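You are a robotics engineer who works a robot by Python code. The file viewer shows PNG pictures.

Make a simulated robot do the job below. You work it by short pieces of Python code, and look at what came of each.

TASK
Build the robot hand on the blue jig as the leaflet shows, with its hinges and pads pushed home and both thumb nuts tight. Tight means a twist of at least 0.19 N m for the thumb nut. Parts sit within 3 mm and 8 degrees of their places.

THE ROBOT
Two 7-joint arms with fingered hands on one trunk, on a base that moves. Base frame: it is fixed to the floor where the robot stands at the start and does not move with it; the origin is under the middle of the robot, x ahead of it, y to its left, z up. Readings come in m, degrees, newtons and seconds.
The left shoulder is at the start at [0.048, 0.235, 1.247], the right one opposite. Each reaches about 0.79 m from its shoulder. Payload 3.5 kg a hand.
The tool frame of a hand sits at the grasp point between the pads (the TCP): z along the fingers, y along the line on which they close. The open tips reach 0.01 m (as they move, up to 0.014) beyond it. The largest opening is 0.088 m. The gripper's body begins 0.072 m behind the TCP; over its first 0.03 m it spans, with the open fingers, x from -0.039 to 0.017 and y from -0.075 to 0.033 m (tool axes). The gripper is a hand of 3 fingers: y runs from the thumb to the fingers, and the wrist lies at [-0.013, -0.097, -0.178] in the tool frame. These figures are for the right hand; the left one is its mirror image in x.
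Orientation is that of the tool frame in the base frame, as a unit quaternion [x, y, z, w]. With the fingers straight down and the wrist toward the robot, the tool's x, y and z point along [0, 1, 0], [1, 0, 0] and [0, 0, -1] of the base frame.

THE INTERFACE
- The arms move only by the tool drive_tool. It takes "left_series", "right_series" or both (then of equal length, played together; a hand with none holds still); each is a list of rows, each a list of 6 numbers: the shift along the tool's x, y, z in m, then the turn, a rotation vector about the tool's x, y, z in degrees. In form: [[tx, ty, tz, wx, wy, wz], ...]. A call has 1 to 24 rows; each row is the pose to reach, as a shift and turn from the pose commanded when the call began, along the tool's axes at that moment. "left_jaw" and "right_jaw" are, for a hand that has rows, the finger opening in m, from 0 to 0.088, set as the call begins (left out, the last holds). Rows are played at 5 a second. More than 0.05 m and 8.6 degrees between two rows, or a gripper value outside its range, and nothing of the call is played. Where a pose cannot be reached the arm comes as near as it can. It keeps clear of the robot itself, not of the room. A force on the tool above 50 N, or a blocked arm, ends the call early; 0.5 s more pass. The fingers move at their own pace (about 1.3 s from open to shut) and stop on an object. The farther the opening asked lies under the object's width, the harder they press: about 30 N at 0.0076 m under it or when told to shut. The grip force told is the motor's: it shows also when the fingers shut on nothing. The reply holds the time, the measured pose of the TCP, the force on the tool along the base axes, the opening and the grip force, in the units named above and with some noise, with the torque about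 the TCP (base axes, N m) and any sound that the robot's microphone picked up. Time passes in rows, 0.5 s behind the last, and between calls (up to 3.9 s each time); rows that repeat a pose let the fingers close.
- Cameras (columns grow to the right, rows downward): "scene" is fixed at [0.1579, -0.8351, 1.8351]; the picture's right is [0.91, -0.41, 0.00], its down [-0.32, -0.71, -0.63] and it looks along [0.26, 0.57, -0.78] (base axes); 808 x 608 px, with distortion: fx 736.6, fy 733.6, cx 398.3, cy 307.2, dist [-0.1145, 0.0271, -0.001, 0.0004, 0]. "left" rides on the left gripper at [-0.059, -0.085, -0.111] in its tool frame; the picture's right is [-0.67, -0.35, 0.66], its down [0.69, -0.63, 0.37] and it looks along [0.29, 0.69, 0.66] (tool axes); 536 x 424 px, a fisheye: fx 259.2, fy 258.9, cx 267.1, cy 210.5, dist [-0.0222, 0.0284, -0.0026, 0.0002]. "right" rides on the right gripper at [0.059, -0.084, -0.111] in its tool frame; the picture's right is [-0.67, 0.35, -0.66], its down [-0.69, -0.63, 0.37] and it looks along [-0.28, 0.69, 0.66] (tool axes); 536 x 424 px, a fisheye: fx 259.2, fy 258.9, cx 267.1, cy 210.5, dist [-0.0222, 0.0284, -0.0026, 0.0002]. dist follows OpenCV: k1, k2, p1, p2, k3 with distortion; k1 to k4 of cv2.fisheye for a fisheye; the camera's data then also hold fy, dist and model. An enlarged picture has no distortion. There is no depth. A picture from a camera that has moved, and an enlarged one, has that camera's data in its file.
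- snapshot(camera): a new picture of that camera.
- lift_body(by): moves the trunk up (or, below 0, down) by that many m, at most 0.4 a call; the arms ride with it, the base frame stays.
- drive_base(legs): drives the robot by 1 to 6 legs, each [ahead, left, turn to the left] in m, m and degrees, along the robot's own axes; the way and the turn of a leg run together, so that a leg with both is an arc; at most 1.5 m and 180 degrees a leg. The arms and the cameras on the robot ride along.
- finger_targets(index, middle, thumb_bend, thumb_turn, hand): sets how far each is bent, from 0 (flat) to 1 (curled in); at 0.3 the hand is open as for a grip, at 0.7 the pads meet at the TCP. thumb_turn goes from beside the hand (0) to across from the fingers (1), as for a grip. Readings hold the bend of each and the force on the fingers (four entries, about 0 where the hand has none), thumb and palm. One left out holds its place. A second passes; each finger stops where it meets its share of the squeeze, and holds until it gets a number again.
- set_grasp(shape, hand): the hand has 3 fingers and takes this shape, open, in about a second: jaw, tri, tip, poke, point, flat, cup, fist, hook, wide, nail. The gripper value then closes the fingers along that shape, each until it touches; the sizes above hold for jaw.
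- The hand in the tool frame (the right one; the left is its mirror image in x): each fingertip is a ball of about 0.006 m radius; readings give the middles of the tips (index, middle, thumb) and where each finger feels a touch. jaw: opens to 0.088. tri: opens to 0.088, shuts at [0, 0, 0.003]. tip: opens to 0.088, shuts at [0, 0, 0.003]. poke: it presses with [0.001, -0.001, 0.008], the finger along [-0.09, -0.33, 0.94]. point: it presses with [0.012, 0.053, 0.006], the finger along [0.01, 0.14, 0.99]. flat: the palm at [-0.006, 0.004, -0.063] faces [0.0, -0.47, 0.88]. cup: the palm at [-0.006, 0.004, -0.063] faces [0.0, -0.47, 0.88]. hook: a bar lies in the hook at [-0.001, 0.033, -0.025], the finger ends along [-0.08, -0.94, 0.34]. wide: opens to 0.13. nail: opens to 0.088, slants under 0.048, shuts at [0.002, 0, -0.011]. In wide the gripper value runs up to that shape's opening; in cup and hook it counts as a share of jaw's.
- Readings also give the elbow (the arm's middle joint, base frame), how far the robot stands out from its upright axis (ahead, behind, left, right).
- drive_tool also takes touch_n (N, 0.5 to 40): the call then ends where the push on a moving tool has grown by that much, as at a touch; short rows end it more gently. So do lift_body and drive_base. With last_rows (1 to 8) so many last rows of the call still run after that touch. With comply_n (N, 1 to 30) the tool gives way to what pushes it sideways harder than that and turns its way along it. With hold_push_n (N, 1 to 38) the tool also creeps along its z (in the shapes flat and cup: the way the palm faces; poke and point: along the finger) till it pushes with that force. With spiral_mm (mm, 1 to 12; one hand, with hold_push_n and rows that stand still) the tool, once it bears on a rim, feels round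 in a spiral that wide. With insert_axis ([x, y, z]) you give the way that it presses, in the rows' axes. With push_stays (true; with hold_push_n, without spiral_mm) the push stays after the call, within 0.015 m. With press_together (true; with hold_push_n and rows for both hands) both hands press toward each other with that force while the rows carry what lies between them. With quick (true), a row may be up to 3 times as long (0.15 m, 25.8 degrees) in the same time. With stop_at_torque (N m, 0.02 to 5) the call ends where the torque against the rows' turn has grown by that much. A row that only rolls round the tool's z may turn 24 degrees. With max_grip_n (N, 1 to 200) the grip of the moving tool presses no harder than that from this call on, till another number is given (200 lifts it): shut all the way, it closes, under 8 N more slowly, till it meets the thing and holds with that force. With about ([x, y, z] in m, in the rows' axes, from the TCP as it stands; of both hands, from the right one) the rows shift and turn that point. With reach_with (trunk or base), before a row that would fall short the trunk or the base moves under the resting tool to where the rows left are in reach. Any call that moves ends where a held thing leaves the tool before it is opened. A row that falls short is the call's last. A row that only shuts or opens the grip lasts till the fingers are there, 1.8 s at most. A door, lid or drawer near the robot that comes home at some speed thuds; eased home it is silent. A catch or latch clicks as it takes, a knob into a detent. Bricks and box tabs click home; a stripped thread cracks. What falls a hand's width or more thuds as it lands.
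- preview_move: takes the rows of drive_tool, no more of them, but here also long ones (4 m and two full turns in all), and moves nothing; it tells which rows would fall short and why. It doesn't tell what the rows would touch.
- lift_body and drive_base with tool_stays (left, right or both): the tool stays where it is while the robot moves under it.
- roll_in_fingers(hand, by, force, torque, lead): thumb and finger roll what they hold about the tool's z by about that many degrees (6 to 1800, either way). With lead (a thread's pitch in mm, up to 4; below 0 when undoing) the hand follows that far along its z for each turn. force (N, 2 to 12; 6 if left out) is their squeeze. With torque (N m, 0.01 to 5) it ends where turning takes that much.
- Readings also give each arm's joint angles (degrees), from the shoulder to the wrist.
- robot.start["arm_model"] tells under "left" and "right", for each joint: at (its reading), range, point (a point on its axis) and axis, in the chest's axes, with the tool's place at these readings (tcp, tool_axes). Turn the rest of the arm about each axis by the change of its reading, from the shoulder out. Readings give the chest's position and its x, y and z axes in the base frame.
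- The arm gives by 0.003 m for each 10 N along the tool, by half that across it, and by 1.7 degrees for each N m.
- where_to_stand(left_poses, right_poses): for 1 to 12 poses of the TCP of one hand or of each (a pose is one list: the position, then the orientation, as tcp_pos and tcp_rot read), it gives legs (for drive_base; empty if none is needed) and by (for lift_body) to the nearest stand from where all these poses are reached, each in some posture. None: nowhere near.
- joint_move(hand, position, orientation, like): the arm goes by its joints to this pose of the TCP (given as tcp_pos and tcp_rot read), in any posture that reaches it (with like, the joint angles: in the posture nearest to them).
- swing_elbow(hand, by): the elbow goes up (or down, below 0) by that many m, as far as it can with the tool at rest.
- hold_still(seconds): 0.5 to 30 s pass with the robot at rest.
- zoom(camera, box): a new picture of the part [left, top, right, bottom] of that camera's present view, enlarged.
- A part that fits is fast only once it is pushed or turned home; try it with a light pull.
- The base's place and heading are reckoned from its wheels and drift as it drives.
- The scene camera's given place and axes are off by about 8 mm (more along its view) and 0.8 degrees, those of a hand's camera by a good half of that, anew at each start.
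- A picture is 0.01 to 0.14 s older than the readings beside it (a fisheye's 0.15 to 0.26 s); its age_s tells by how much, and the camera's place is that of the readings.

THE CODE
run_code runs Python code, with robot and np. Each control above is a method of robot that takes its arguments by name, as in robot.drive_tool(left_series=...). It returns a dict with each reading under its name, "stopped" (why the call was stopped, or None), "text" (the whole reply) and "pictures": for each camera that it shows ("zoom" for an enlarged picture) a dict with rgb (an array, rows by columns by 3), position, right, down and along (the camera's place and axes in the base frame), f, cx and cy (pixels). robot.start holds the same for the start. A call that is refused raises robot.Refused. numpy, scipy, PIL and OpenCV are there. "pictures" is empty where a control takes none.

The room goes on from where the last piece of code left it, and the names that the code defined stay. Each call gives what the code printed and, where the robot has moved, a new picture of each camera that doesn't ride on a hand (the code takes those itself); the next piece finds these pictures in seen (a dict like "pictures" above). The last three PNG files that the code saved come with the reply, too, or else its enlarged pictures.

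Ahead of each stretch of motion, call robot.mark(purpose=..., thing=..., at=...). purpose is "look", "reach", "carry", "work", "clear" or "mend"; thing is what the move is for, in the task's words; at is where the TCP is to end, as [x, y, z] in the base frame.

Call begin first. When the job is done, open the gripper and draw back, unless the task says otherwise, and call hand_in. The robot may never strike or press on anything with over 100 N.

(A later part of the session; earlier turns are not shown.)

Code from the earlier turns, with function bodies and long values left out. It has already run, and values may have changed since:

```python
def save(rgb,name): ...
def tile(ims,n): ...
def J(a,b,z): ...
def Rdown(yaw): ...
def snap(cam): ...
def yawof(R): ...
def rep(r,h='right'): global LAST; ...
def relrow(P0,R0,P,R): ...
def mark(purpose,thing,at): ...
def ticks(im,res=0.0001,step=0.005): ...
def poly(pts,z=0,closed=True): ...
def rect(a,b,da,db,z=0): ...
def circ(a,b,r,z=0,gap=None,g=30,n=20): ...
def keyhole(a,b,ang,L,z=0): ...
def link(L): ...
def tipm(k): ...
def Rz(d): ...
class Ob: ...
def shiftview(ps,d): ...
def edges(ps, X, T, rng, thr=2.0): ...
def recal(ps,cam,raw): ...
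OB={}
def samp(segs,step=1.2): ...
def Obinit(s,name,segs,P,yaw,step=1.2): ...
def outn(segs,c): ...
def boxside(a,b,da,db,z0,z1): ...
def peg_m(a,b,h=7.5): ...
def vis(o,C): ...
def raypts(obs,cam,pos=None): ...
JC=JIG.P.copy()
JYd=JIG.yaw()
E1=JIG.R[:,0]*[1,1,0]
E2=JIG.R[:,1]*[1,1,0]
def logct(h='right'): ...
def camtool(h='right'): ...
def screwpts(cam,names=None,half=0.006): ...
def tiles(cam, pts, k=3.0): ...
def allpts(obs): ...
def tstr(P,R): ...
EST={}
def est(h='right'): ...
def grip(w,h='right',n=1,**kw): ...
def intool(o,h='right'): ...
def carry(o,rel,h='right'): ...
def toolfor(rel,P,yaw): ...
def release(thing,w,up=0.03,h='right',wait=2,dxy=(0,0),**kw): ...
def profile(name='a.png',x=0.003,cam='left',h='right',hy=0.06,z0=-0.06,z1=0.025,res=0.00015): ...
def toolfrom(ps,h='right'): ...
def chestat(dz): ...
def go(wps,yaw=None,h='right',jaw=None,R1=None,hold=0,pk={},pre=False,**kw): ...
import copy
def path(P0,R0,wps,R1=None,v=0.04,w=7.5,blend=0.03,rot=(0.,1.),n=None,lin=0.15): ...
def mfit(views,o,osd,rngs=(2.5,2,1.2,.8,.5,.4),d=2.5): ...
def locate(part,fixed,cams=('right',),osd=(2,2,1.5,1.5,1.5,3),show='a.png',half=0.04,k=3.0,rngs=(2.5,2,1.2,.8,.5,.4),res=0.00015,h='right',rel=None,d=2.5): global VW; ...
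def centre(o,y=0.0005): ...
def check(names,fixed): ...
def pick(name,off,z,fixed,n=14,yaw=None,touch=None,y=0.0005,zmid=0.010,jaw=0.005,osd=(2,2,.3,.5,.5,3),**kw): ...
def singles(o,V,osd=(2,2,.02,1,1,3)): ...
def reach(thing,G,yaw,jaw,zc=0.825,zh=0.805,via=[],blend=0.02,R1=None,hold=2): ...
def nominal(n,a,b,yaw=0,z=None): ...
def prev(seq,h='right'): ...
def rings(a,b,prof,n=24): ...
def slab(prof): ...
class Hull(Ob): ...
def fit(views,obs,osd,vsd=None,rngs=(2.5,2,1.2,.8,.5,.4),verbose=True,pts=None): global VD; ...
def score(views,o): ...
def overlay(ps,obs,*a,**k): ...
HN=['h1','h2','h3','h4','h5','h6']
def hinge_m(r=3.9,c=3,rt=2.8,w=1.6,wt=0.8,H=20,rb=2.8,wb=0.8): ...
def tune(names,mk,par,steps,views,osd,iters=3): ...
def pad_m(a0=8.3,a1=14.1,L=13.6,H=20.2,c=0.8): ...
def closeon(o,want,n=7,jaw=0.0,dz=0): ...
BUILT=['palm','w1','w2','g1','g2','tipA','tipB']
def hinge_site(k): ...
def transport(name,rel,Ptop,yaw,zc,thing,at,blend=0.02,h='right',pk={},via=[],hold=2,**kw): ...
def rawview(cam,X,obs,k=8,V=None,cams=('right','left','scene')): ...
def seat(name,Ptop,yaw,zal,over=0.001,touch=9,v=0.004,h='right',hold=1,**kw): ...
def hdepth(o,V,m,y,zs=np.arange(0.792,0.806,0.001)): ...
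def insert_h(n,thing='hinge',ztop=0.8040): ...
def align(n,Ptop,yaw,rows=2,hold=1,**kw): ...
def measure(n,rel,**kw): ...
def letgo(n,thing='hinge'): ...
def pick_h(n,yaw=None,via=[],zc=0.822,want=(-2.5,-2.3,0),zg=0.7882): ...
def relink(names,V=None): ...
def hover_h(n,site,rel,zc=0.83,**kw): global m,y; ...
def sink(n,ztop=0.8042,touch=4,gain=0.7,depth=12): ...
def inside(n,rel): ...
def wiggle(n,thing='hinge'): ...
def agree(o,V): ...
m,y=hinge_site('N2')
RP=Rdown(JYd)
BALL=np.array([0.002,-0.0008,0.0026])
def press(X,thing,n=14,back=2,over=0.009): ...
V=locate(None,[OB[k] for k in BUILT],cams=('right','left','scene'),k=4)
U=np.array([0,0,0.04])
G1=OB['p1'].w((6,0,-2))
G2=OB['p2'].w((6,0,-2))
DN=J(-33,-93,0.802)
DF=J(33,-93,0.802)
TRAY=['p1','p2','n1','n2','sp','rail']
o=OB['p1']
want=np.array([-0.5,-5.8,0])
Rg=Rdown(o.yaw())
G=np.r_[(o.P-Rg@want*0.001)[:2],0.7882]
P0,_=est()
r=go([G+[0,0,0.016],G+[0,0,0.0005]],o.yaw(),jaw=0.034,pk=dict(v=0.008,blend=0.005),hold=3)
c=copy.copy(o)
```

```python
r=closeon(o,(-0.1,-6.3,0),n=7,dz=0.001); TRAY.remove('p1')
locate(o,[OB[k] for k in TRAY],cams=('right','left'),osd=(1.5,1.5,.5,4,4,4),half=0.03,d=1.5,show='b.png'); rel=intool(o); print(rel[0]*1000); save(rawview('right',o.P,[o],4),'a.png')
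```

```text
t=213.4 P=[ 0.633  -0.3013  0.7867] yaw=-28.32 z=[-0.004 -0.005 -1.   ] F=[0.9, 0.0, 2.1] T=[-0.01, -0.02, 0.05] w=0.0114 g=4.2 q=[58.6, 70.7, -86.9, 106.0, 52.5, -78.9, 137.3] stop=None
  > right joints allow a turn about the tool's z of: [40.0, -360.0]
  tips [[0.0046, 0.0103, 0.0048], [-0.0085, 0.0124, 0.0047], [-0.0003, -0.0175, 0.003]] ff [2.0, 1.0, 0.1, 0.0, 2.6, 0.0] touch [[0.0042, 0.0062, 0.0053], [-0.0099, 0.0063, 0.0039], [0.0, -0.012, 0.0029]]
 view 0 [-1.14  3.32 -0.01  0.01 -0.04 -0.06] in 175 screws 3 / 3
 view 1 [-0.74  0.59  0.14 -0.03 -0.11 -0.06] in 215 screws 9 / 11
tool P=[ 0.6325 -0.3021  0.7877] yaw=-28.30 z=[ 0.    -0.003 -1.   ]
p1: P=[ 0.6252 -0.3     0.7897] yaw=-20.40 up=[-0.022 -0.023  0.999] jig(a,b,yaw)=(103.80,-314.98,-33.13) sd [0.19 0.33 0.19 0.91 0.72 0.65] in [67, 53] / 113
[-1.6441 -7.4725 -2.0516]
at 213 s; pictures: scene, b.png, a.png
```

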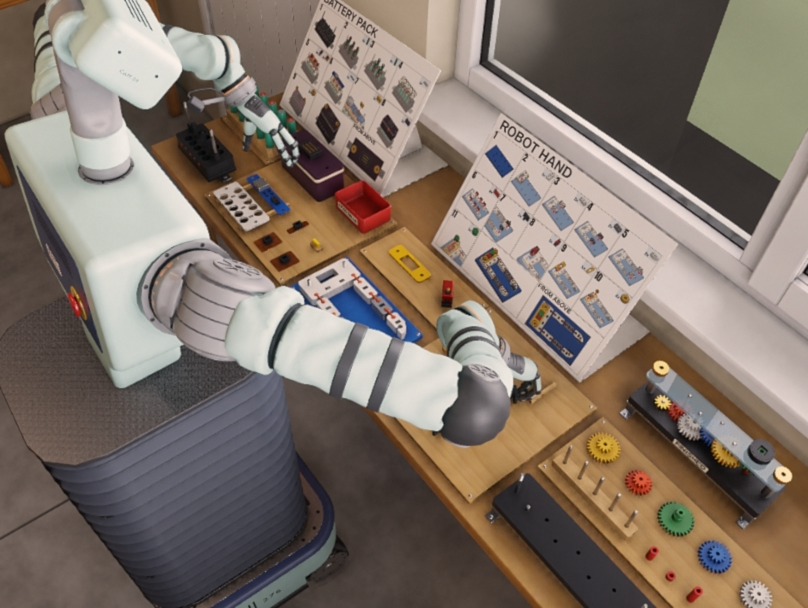

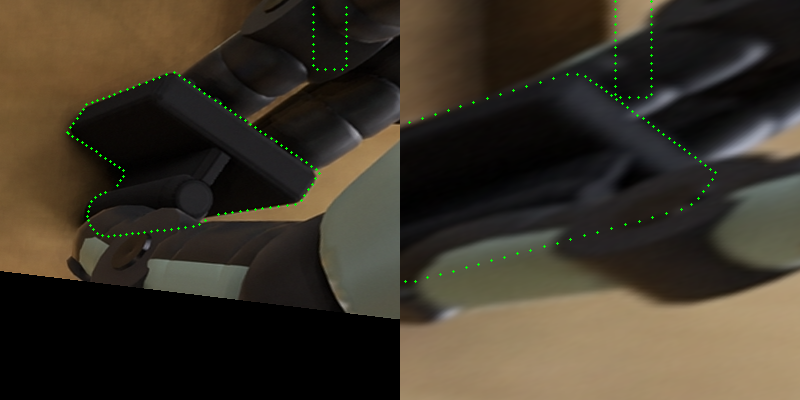

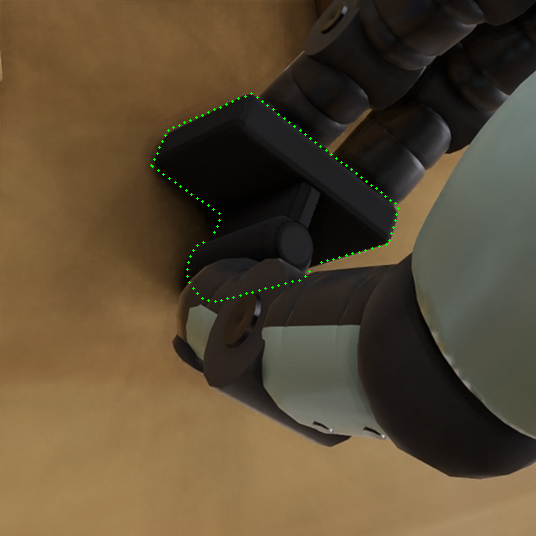

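```python
r=rep(robot.hold_still(seconds=0.5)); print(r['right_fingertips'],r['right_finger forces'],r['right_touch'],r.get('right_mean force'))
locate(o,[OB[k] for k in TRAY],cams=('right','left'),osd=(1.5,1.5,.5,4,4,4),half=0.03,d=1.5,show=None); rel=intool(o); print(rel[0]*1000); save(rawview('right',o.P,[o],4),'a.png')
```

```text
t=213.9 P=[ 0.6322 -0.3019  0.7873] yaw=-28.32 z=[-0.004 -0.005 -1.   ] F=[0.1, 0.0, -0.3] T=[0.01, -0.01, 0.04] w=0.0143 g=6.5 q=[58.5, 70.7, -86.9, 106.1, 52.4, -78.9, 137.4] stop=None
[[0.0051, 0.0104, 0.0032], [-0.0085, 0.0124, 0.0047], [-0.0009, -0.016, 0.0019]] [4.6, 1.9, 0.0, 0.1, 6.4, 0.1] [[0.0054, 0.0068, 0.0031], [-0.0094, 0.0079, 0.0036], [0.0005, -0.0117, 0.0016]] [0.36, -0.02, 0.54]
 view 0 [-1.21  3.08  0.74  0.13 -0.04  0.02] in 174 screws 3 / 3
 view 1 [-0.56  0.79  0.24 -0.03 -0.07 -0.05] in 250 screws 9 / 11
tool P=[ 0.6321 -0.3022  0.7878] yaw=-28.20 z=[-0.    -0.001 -1.   ]
p1: P=[ 0.6237 -0.3001  0.79  ] yaw=-18.90 up=[-0.024 -0.015  1.   ] jig(a,b,yaw)=(102.39,-314.72,-31.64) sd [0.19 0.32 0.18 0.9  0.72 0.58] in [60, 44] / 98
[-2.0509 -8.3414 -2.2685]
at 214 s; pictures: scene, a.png
```

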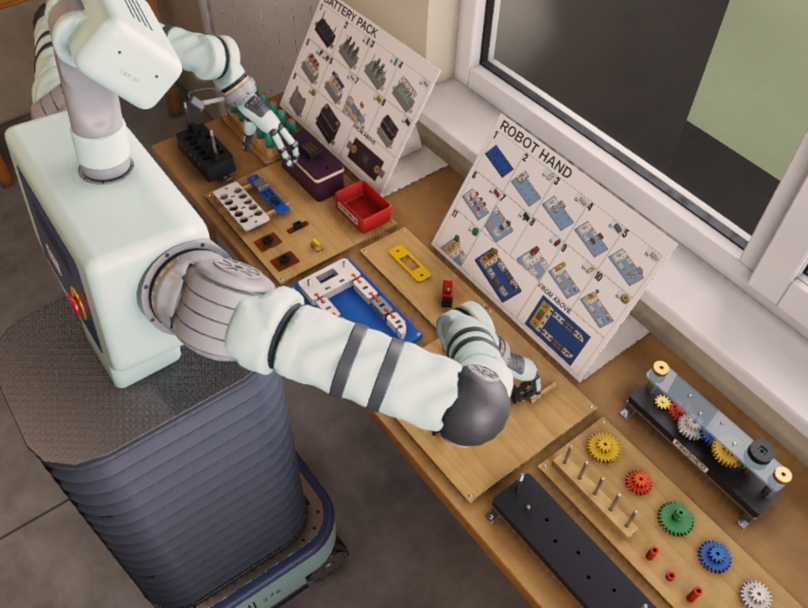

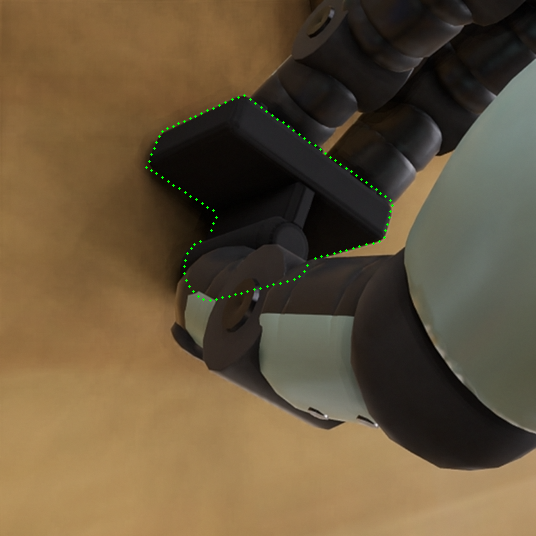

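```python
r=rep(robot.hold_still(seconds=1.0)); print(r['right_fingertips'],r['right_finger forces'],r['right_touch'],r.get('right_mean force'))
locate(o,[OB[k] for k in TRAY],cams=('right','left'),osd=(1.5,1.5,.5,4,4,4),half=0.03,d=1.5,show=None); rel=intool(o); print(rel[0]*1000); save(rawview('right',o.P,[o],4),'a.png')
```

```text
t=214.9 P=[ 0.6323 -0.3019  0.7874] yaw=-28.32 z=[-0.004 -0.005 -1.   ] F=[-0.5, 0.3, -0.4] T=[0.03, -0.01, 0.0] w=0.0144 g=7.0 q=[58.5, 70.7, -86.9, 106.0, 52.4, -78.9, 137.4] stop=None
[[0.0051, 0.0104, 0.0032], [-0.0092, 0.0121, 0.0031], [-0.0009, -0.016, 0.0019]] [4.4, 2.1, 0.0, 0.1, 6.6, 0.1] [[0.0041, 0.0056, 0.0033], [-0.0097, 0.0077, 0.0029], [-0.0007, -0.0122, 0.0024]] [0.43, 0.12, 0.14]
 view 0 [-1.2   2.97  0.75  0.14 -0.05  0.02] in 174 screws 3 / 3
 view 1 [-0.67  0.57  0.37 -0.01 -0.09 -0.06] in 248 screws 9 / 11
tool P=[ 0.6321 -0.3024  0.7878] yaw=-28.21 z=[-0.    -0.001 -1.   ]
p1: P=[ 0.624  -0.3005  0.7904] yaw=-18.21 up=[ 0.005 -0.042  0.999] jig(a,b,yaw)=(102.53,-315.12,-30.94) sd [0.19 0.31 0.22 0.92 0.84 0.6 ] in [60, 53] / 95
[-2.1726 -8.0401 -2.5731]
at 215 s; pictures: scene, a.png
```

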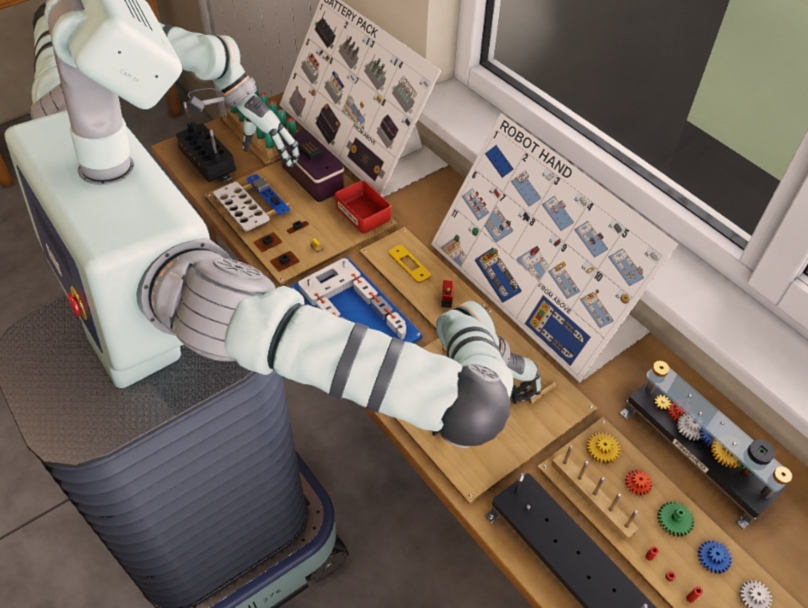

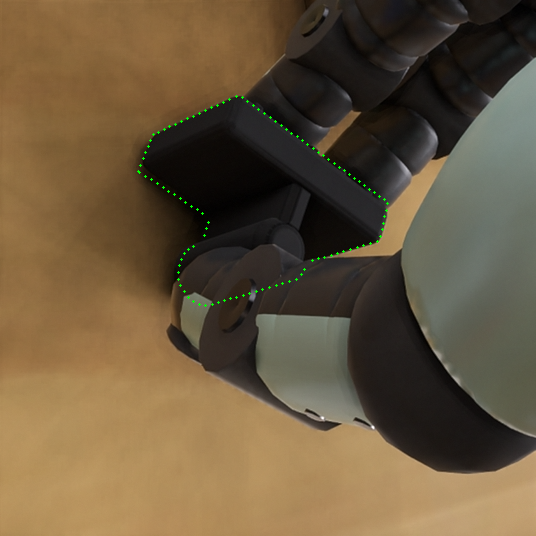

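```python
def pad_site(t):
    k=1 if t=='tipB' else -1; o=OB[t]; m=o.w((3.25*k,-11,0)); y=o.yaw()+(0 if k>0 else 180); print('site',((m-JC)@np.c_[E1,E2]*1000).round(2),round(y-JYd,2)); return m,y
def hover_p(n,t,rel,zc=0.828,**kw):
    global m,y
    m,y=pad_site(t)
    r=transport(n,rel,np.r_[m[:2],0.818],y,zc,'pad',np.r_[m[:2],0.802],hold=3,**kw); print(r['right_fingertips'],r['right_finger forces'])
    measure(n,rel,show='b.png'); relink([t]); m,y=pad_site(t)
    rel=align(n,np.r_[m[:2],0.8133],y,hold=3); return measure(n,rel)
e=hover_p('p1','tipB',rel)
```

```text
site [-38.06 -92.92] 1.44
t=217.7 P=[ 0.4437 -0.1103  0.8144] yaw=4.08 z=[ 0.024 -0.036 -0.999] F=[1.0, 1.0, 0.1] T=[-0.02, 0.0, 0.0] w=0.0143 g=6.8 q=[58.2, 47.4, -93.1, 135.4, 54.8, -122.3, 155.5] stop=None
  > right joints allow a turn about the tool's z of: [20.0, -250.0]
[[0.0049, 0.009, 0.0028], [-0.0092, 0.0121, 0.0031], [-0.0009, -0.016, 0.0019]] [4.1, 2.1, 0.0, 0.1, 6.4, 0.0]
 view 0 [-0.61 -0.27  1.21 -0.03 -0.03 -0.07] in 737 screws 6 / 7
 view 1 [ 0.33  0.16  1.05 -0.08  0.03  0.03] in 717 screws 8 / 10
 view 2 [-0.07  0.04 -0.1  -0.   -0.01  0.  ] in 316 screws 11 / 14
tool P=[ 0.445  -0.11    0.8151] yaw=4.08 z=[ 0.025 -0.034 -0.999]
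p1: P=[ 0.4369 -0.1128  0.8176] yaw=11.41 up=[-0.003 -0.005  1.   ] jig(a,b,yaw)=(-38.59,-90.87,-1.33) sd [0.17 0.23 0.2  0.86 0.74 0.42] in [66, 52, 2] / 119
per view da,db,score [[-0.01, 0.03, 62.3], [0.01, -0.06, 50.82], [-0.15, -0.0, 2.37]]
bottom off by a,b -0.44 2.13 yaw -2.76 z 0.7976
tipB: P=[ 0.432  -0.105   0.7909] yaw=9.74 up=[0.002 0.003 1.   ] jig(a,b,yaw)=(-41.61,-82.19,-3.00) sd [0.05 0.07 0.05 0.05 0.05 0.23] in [122, 120, 6] / 167
site [-38.94 -93.34] -3.0
t=218.8 P=[ 0.4466 -0.1137  0.8116] yaw=2.70 z=[ 0.022 -0.038 -0.999] F=[-0.2, -0.5, -1.0] T=[-0.02, 0.01, -0.04] w=0.0143 g=6.8 q=[56.5, 47.5, -91.8, 134.7, 54.6, -122.8, 155.5] stop=None
  > right joints allow a turn about the tool's z of: [20.0, -250.0]
 view 0 [ 0.24 -0.07  0.93  0.1  -0.08 -0.11] in 810 screws 6 / 7
 view 1 [ 0.11  0.23  0.97 -0.09  0.01  0.03] in 775 screws 9 / 11
 view 2 [-0.07  0.06 -0.09 -0.   -0.01  0.  ] in 347 screws 11 / 15
tool P=[ 0.4466 -0.1131  0.8117] yaw=2.68 z=[ 0.022 -0.036 -0.999]
p1: P=[ 0.4384 -0.1156  0.8138] yaw=10.29 up=[-0.017 -0.001  1.   ] jig(a,b,yaw)=(-37.71,-93.91,-2.44) sd [0.15 0.22 0.2  0.79 0.63 0.4 ] in [74, 49, 4] / 119
per view da,db,score [[-0.01, -0.07, 69.68], [-0.01, 0.16, 46.65], [1.03, 0.45, 3.09]]
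bottom off by a,b 1.57 -0.62 yaw 0.56 z 0.7938
at 219 s; pictures: scene, b.png, a.png
```

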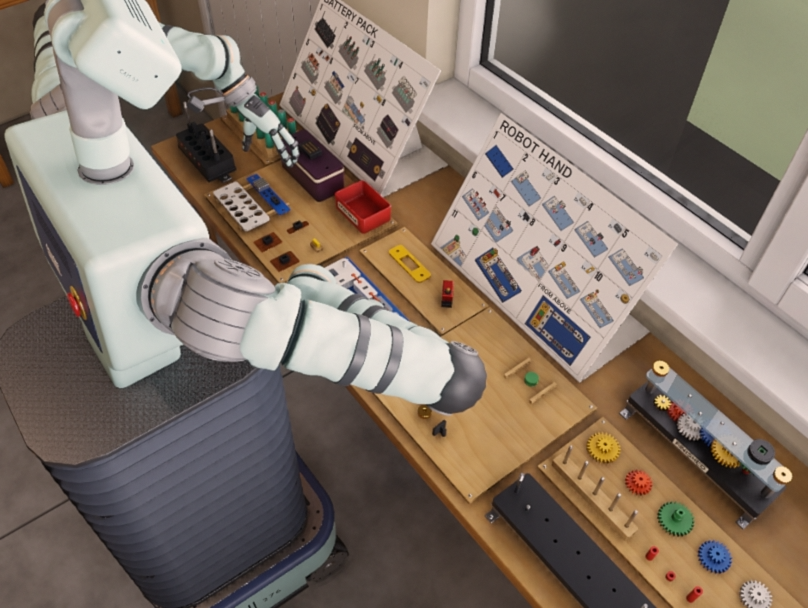

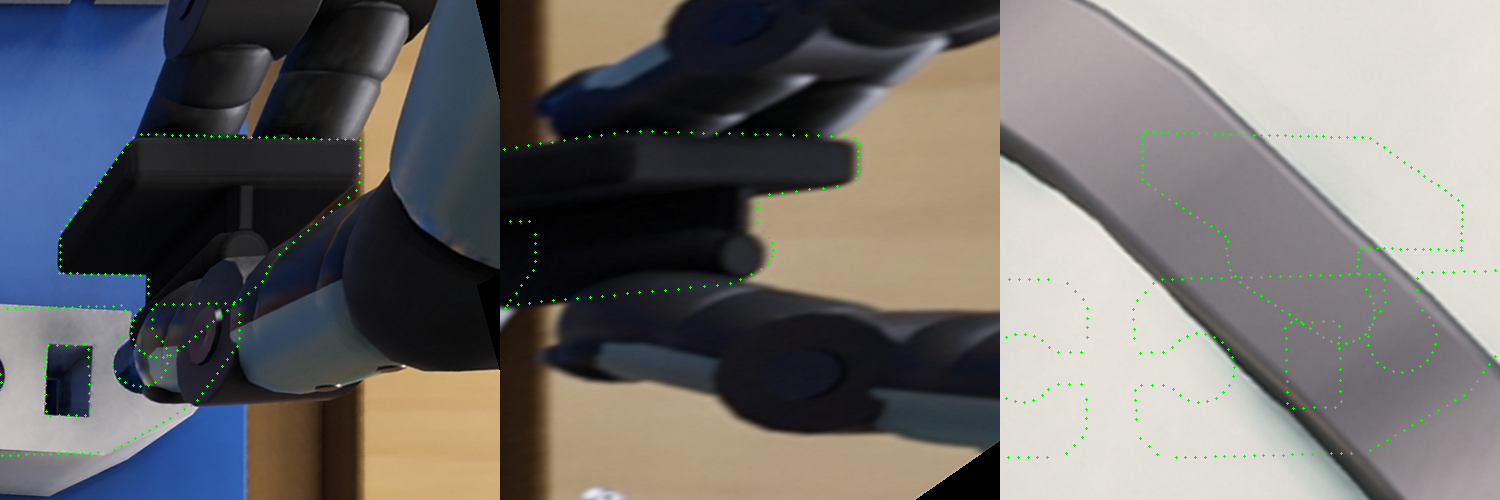

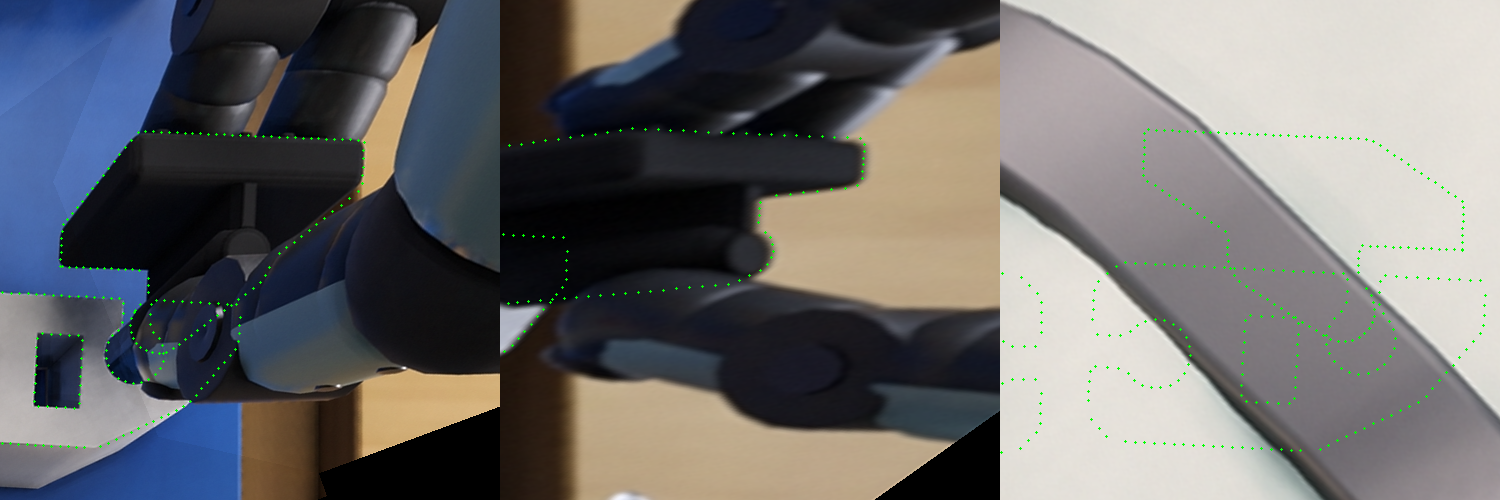

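```python
import inspect
o=OB['p1']; rel=intool(o); P,R=est()
mark('carry','pad',np.r_[m[:2],0.802])
go([P-0.0013*E1+0.0005*E2],pk=dict(n=1),hold=3)
measure('p1',rel,show='b.png')
```

```text
t=219.7 P=[ 0.4437 -0.1134  0.8113] yaw=2.79 z=[ 0.021 -0.036 -0.999] F=[-0.6, -0.3, 0.2] T=[-0.01, 0.0, 0.03] w=0.0147 g=6.7 q=[56.3, 47.5, -91.9, 134.9, 54.6, -123.2, 155.8] stop=None
  > right joints allow a turn about the tool's z of: [20.0, -250.0]
 view 0 [ 0.25  0.62  0.81  0.07 -0.06 -0.03] in 824 screws 6 / 7
 view 1 [-0.1   0.26  1.09 -0.08 -0.01  0.04] in 766 screws 8 / 11
 view 2 [-0.08  0.03 -0.09 -0.   -0.01  0.  ] in 366 screws 11 / 14
tool P=[ 0.4448 -0.1133  0.8113] yaw=2.72 z=[ 0.022 -0.035 -0.999]
p1: P=[ 0.4365 -0.1157  0.8134] yaw=10.32 up=[-0.022  0.001  1.   ] jig(a,b,yaw)=(-39.59,-93.61,-2.41) sd [0.14 0.22 0.17 0.75 0.57 0.41] in [73, 47, 5] / 117
per view da,db,score [[0.02, -0.09, 67.71], [-0.02, 0.12, 48.4], [1.01, -0.96, 1.08]]
bottom off by a,b -0.22 -0.39 yaw 0.58 z 0.7934
at 220 s; pictures: scene, b.png
```

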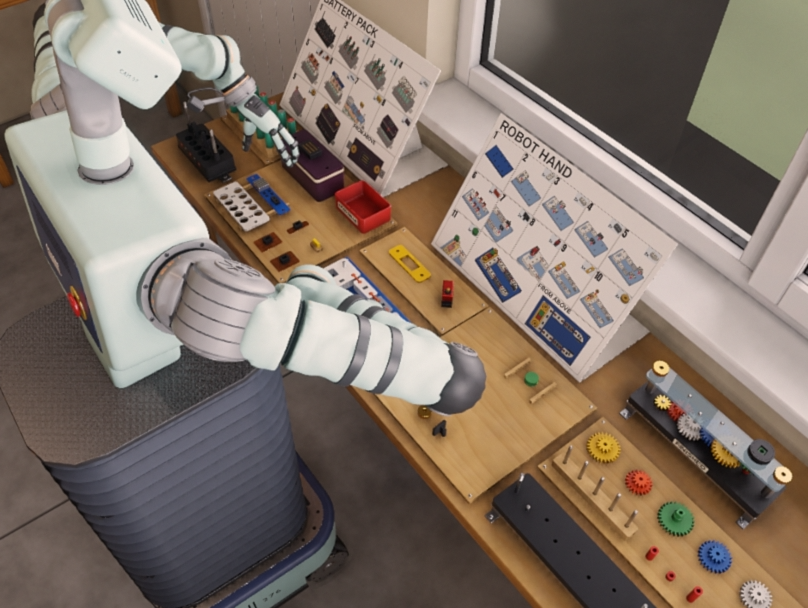

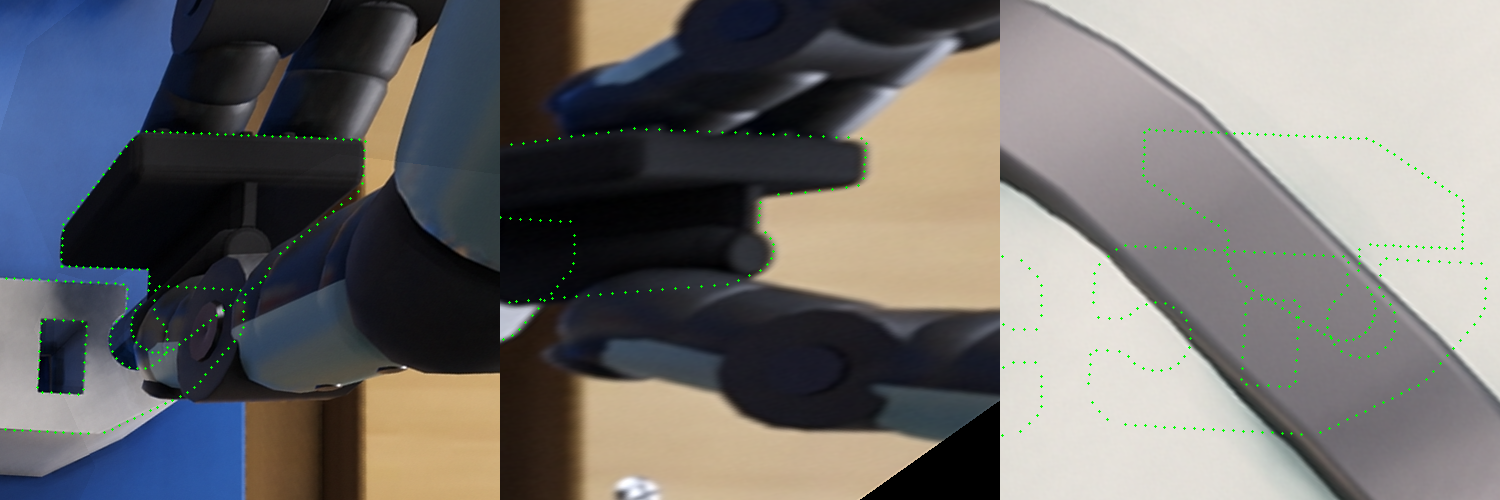

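```python
ok=sink('p1'); print(ok)
```

```text
t=221.0 P=[ 0.4443 -0.1135  0.8017] yaw=2.22 z=[ 0.019 -0.038 -0.999] F=[-0.5, -0.8, -0.6] T=[-0.02, 0.01, 0.02] w=0.0147 g=7.2 q=[55.4, 46.9, -92.4, 133.3, 53.0, -122.0, 155.4] stop=None
  > right joints allow a turn about the tool's z of: [20.0, -260.0]
[4.9, 2.0, 0.0, 0.0, 6.9, 0.0]
 view 0 [-0.84  1.58  0.57 -0.03 -0.07 -0.05] in 840 screws 5 / 6
 view 1 [ 0.1   0.27  1.02 -0.09  0.02  0.03] in 767 screws 8 / 11
 view 2 [-0.05  0.09 -0.12 -0.   -0.    0.  ] in 408 screws 11 / 14
tool P=[ 0.445  -0.1134  0.8027] yaw=2.19 z=[ 0.021 -0.037 -0.999]
p1: P=[ 0.4368 -0.1156  0.8047] yaw=8.52 up=[-0.047 -0.021  0.999] jig(a,b,yaw)=(-39.25,-93.58,-4.22) sd [0.16 0.25 0.17 0.86 0.62 0.48] in [52, 50, 5] / 121
bottom off by a,b 0.7 -0.04 yaw -1.22 z 0.7847
True
at 221 s; pictures: scene, c.png
```

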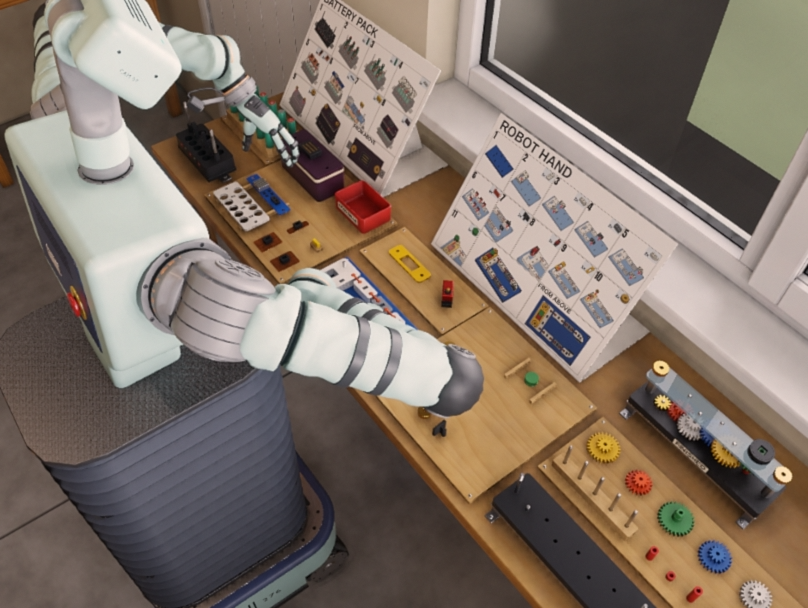

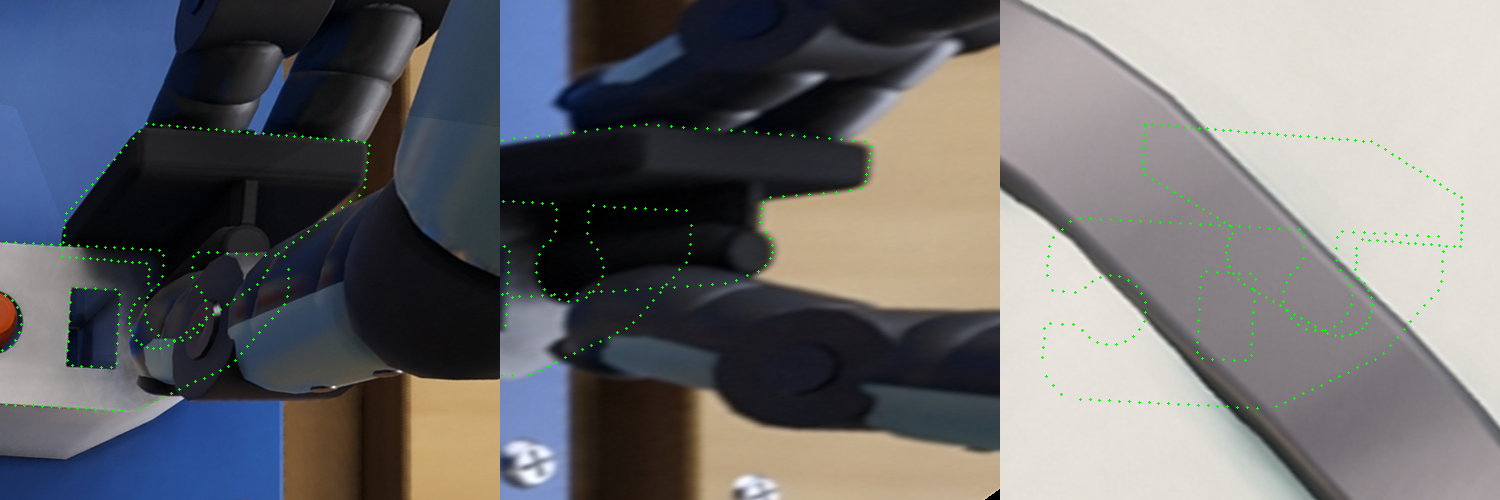

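```python
r=release('pad',0.034,0.016)
V=locate(None,[OB[k] for k in BUILT],cams=('right','left','scene'),k=4)
o=OB['p1']; hdepth(o,V,m,y,zs=np.arange(0.790,0.806,0.001))
save(tile([overlay(v,[o,OB['tipB']],o.P,0.03,o.P[2],res=0.00012) for v in V[:2]],2),'c.png')
```

```text
t=223.3 P=[ 0.445  -0.1139  0.8169] yaw=2.22 z=[ 0.019 -0.038 -0.999] F=[-0.5, 0.4, 0.3] T=[-0.03, 0.04, 0.0] w=0.0338 g=0.0 q=[53.3, 47.6, -87.7, 135.9, 56.2, -126.2, 154.4] stop=None
  > right joints allow a turn about the tool's z of: [10.0, -250.0]
 view 0 [-0.97  0.37  0.08  0.09 -0.05  0.04] in 831 screws 7 / 7
 view 1 [ 0.47  0.46  0.66 -0.14  0.06  0.03] in 778 screws 9 / 11
 view 2 [-0.07  0.08 -0.07 -0.   -0.    0.  ] in 347 screws 11 / 14
tool P=[ 0.4446 -0.1134  0.8172] yaw=2.27 z=[ 0.019 -0.037 -0.999]
p1: P=[ 0.437  -0.1156  0.7929] yaw=8.31 up=[ 0.011 -0.013  1.   ] jig(a,b,yaw)=(-39.08,-93.61,-4.43) sd [0.14 0.19 0.22 0.79 0.73 0.47] in [42, 49, 2] / 120
stands over the links by 1.9 mm
at 223 s; pictures: scene, c.png
```

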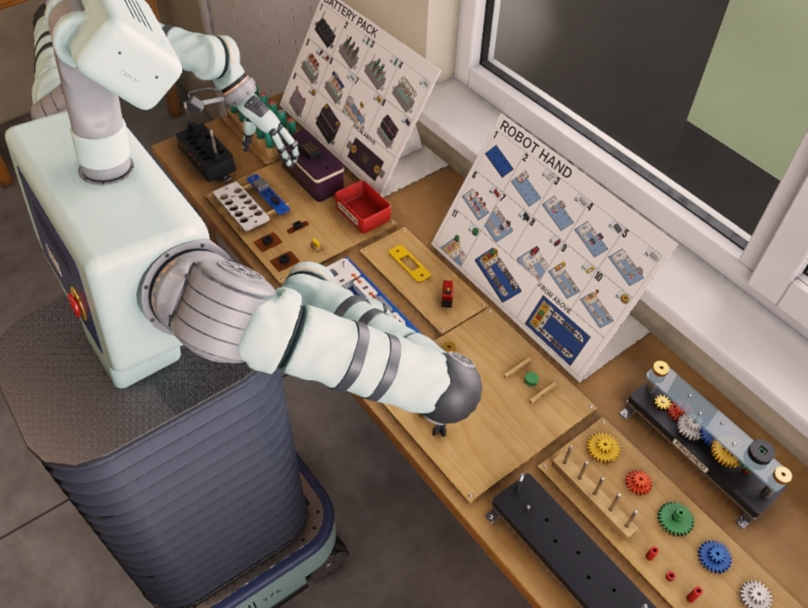

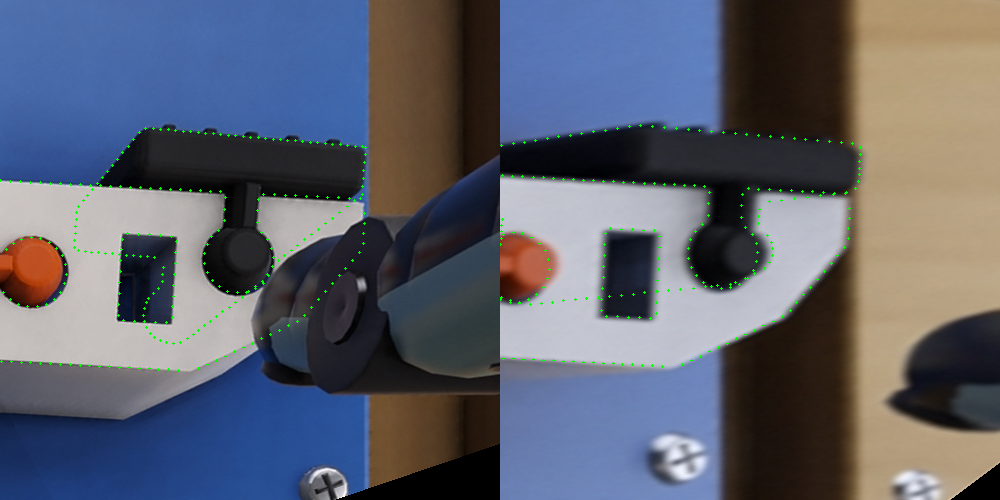

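```python
o=OB['p2']; print(o.P,o.yaw())
yw=o.yaw()-180; R=Rdown(yw); G=o.P-R@np.array([-0.002,0.0062,0]); G[2]=0.7882; print(G,yw)
P0,_=est()
via=[np.array([0.475,-0.20,0.822])]
go(via+[np.r_[G[:2],0.82],np.r_[G[:2],0.806]],yw,pre=True,pk=dict(blend=0.02,rot=(0,0.85)))
```

```text
[ 0.4911 -0.3207  0.7901] 108.05835595699375
[ 0.4911 -0.3142  0.7882] -71.94164404300625
12 every row is in reach
right fingertips at the last pose, as now bent (base frame): [[0.504, -0.336, 0.803], [0.49, -0.34, 0.804], [0.485, -0.292, 0.805]]
at 223 s; pictures: scene
```

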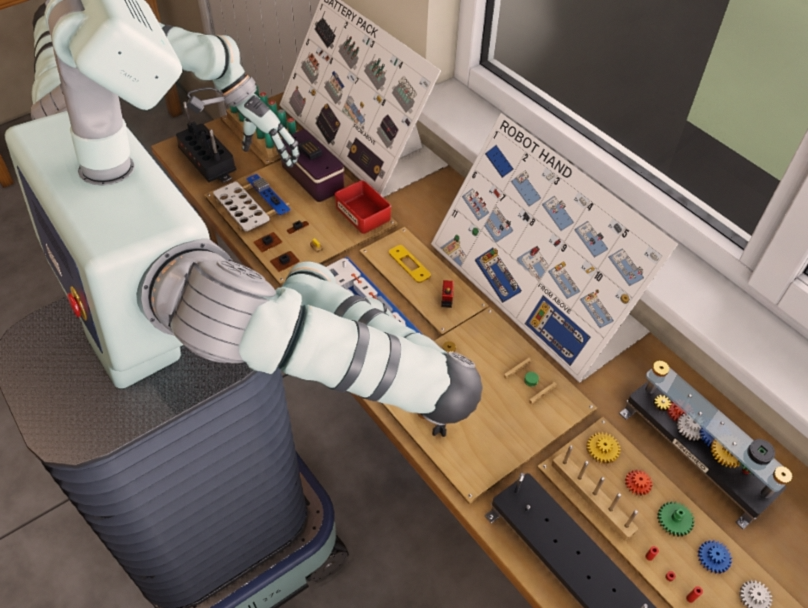

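```python
mark('reach','pad',G)
r=go(via+[np.r_[G[:2],0.82],np.r_[G[:2],0.806]],yw,jaw=0.030,hold=3,pk=dict(blend=0.02,rot=(0,0.85)))
V=locate(o,[OB[k] for k in ['n1','n2','sp','rail']],cams=('right','scene'),osd=(2,2,.3,.5,.5,4),half=0.04,k=4)
print(intool(o)[0]*1000, yawof(est()[1])-o.yaw())
```

```text
t=226.4 P=[ 0.4908 -0.3135  0.8063] yaw=-72.19 z=[ 0.001 -0.008 -1.   ] F=[-0.5, 0.0, -0.3] T=[0.0, 0.02, 0.01] w=0.0312 g=0.1 q=[1.1, 12.0, -5.2, 124.2, 38.1, -156.2, 145.2] stop=None
  > right joints allow a turn about the tool's z of: [30.0, -120.0]
 view 0 [-0.35  1.05  0.06 -0.03 -0.03  0.  ] in 280 screws 3 / 4
 view 1 [-0.04 -0.06  0.02 -0.   -0.    0.  ] in 280 screws 12 / 14
tool P=[ 0.4898 -0.3143  0.808 ] yaw=-72.25 z=[ 0.001 -0.006 -1.   ]
p2: P=[ 0.491  -0.3207  0.7901] yaw=108.47 up=[-0.003  0.004  1.   ] jig(a,b,yaw)=(-31.64,-305.51,95.73) sd [0.1  0.09 0.12 0.4  0.37 0.43] in [64, 55] / 119
[-0.84    6.3067 17.9854] -180.72309321763353
at 226 s; pictures: scene, a.png
```

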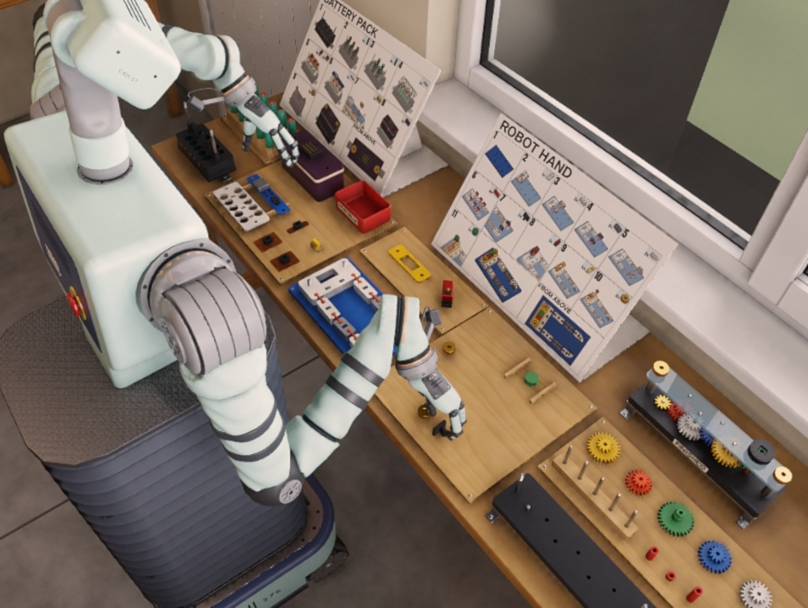

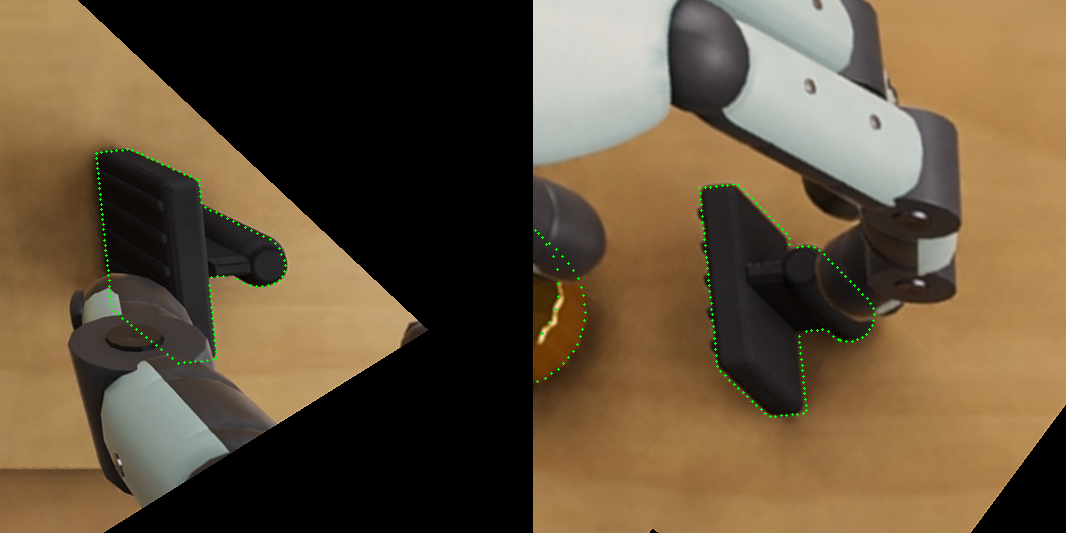

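```python
yw=o.yaw()-180; R=Rdown(yw); G=o.P-R@np.array([-0.002,0.0062,0]); G[2]=0.7882
r=go([G+[0,0,0.008],G],yw,pk=dict(v=0.009,blend=0.004),hold=2)
V=locate(o,[OB[k] for k in ['n1','n2','sp','rail']],cams=('right','scene'),osd=(.5,.5,.3,.5,.5,2),half=0.04,k=4)
print(intool(o)[0]*1000, yawof(est()[1])-o.yaw(), r['right_fingertips'])
```

```text
t=227.7 P=[ 0.4917 -0.3151  0.787 ] yaw=-71.27 z=[-0.007  0.003 -1.   ] F=[-1.2, -0.2, -0.7] T=[-0.02, -0.01, 0.02] w=0.0312 g=0.1 q=[-0.1, 13.1, -6.1, 121.2, 32.9, -147.2, 140.3] stop=None
  > right joints allow a turn about the tool's z of: [30.0, -120.0]
 view 0 [ 0.84  1.17  1.85 -0.27 -0.22 -0.65] in 249 screws 0 / 2
 view 1 [-0.04 -0.04  0.05 -0.   -0.    0.  ] in 281 screws 11 / 14
tool P=[ 0.4917 -0.3141  0.7896] yaw=-71.94 z=[-0.003 -0.002 -1.   ]
p2: P=[ 0.4911 -0.3206  0.7902] yaw=109.97 up=[-0.001  0.001  1.   ] jig(a,b,yaw)=(-31.56,-305.47,97.23) sd [0.1  0.1  0.14 0.41 0.37 0.37] in [62, 64] / 120
[-2.5957  5.992  -0.6316] -181.91070348974756 [[0.0052, 0.0209, 0.0023], [-0.0103, 0.0213, 0.0043], [-0.0004, -0.0219, 0.0021]]
at 228 s; pictures: scene, a.png
```

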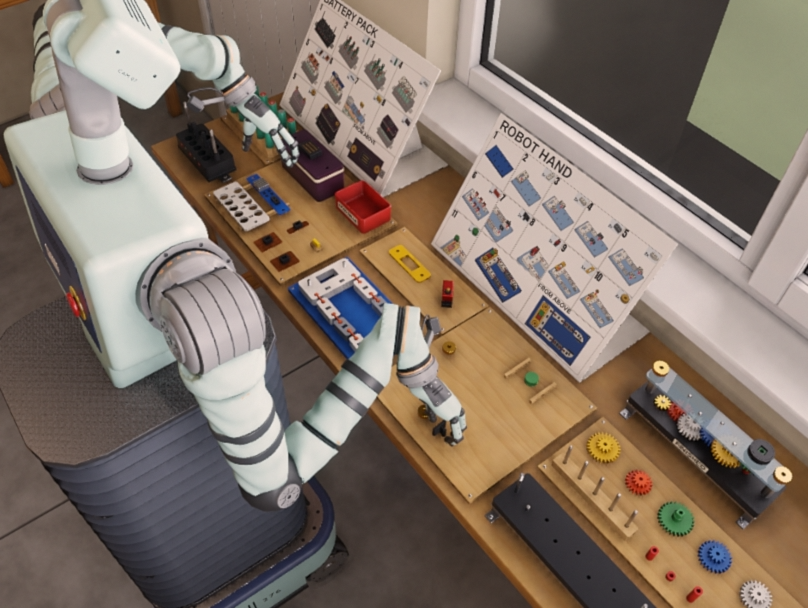

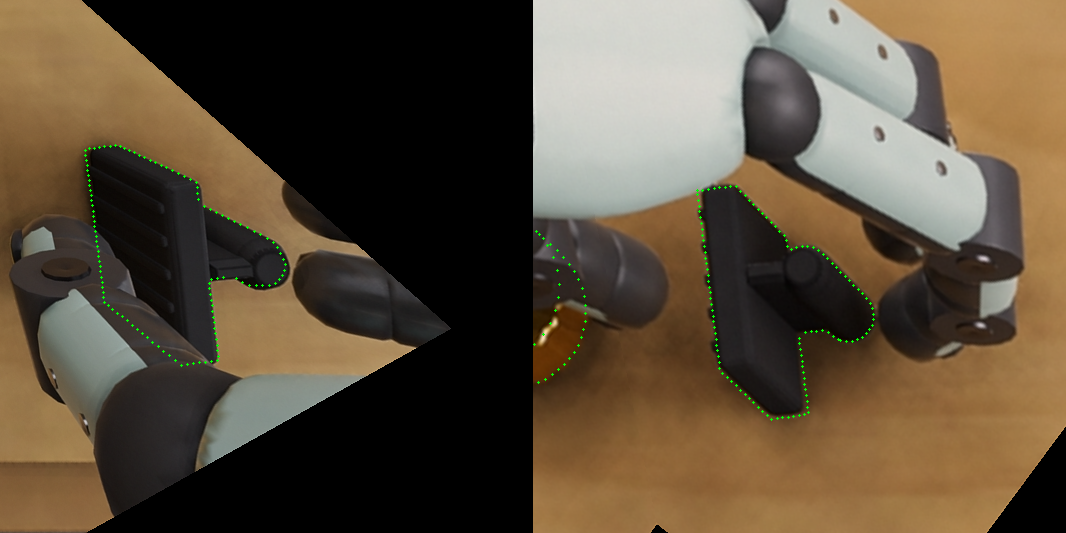

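```python
r=closeon(o,(-2.3,6.0,0),n=7)
V=locate(o,[OB[k] for k in ['n1','n2','sp','rail']],cams=('right','scene'),osd=(1.5,1.5,.5,2,2,5),half=0.04,k=4)
rel=intool(o); print(rel[0]*1000, yawof(est()[1])-o.yaw())
```

```text
t=229.6 P=[ 0.4917 -0.3151  0.7873] yaw=-71.27 z=[-0.005  0.003 -1.   ] F=[0.1, -0.1, -0.6] T=[0.0, 0.04, 0.04] w=0.011 g=5.4 q=[-0.1, 13.1, -6.1, 121.2, 33.0, -147.2, 140.3] stop=None
  > right joints allow a turn about the tool's z of: [30.0, -120.0]
  tips [[0.0045, 0.0089, 0.0035], [-0.0102, 0.0086, 0.0032], [0.0002, -0.0127, 0.0019]] ff [2.9, 3.1, 0.0, 0.1, 3.6, 0.1] touch [[0.0007, 0.0074, 0.0027], [-0.0065, 0.0078, 0.0022], [-0.0004, -0.0085, 0.0021]]
 view 0 [ 0.08  0.35  0.37 -0.02 -0.12  0.04] in 266 screws 1 / 2
 view 1 [-0.04 -0.02  0.03 -0.   -0.   -0.  ] in 286 screws 11 / 14
tool P=[ 0.4918 -0.3149  0.7879] yaw=-71.26 z=[-0.004  0.002 -1.   ]
p2: P=[ 0.4911 -0.3203  0.7901] yaw=105.39 up=[-0.001 -0.037  0.999] jig(a,b,yaw)=(-31.42,-305.24,92.66) sd [0.15 0.11 0.16 0.53 0.69 0.43] in [54, 65] / 121
[-2.426   4.9524 -2.1526] -176.6508917363097
at 230 s; pictures: scene, a.png
```

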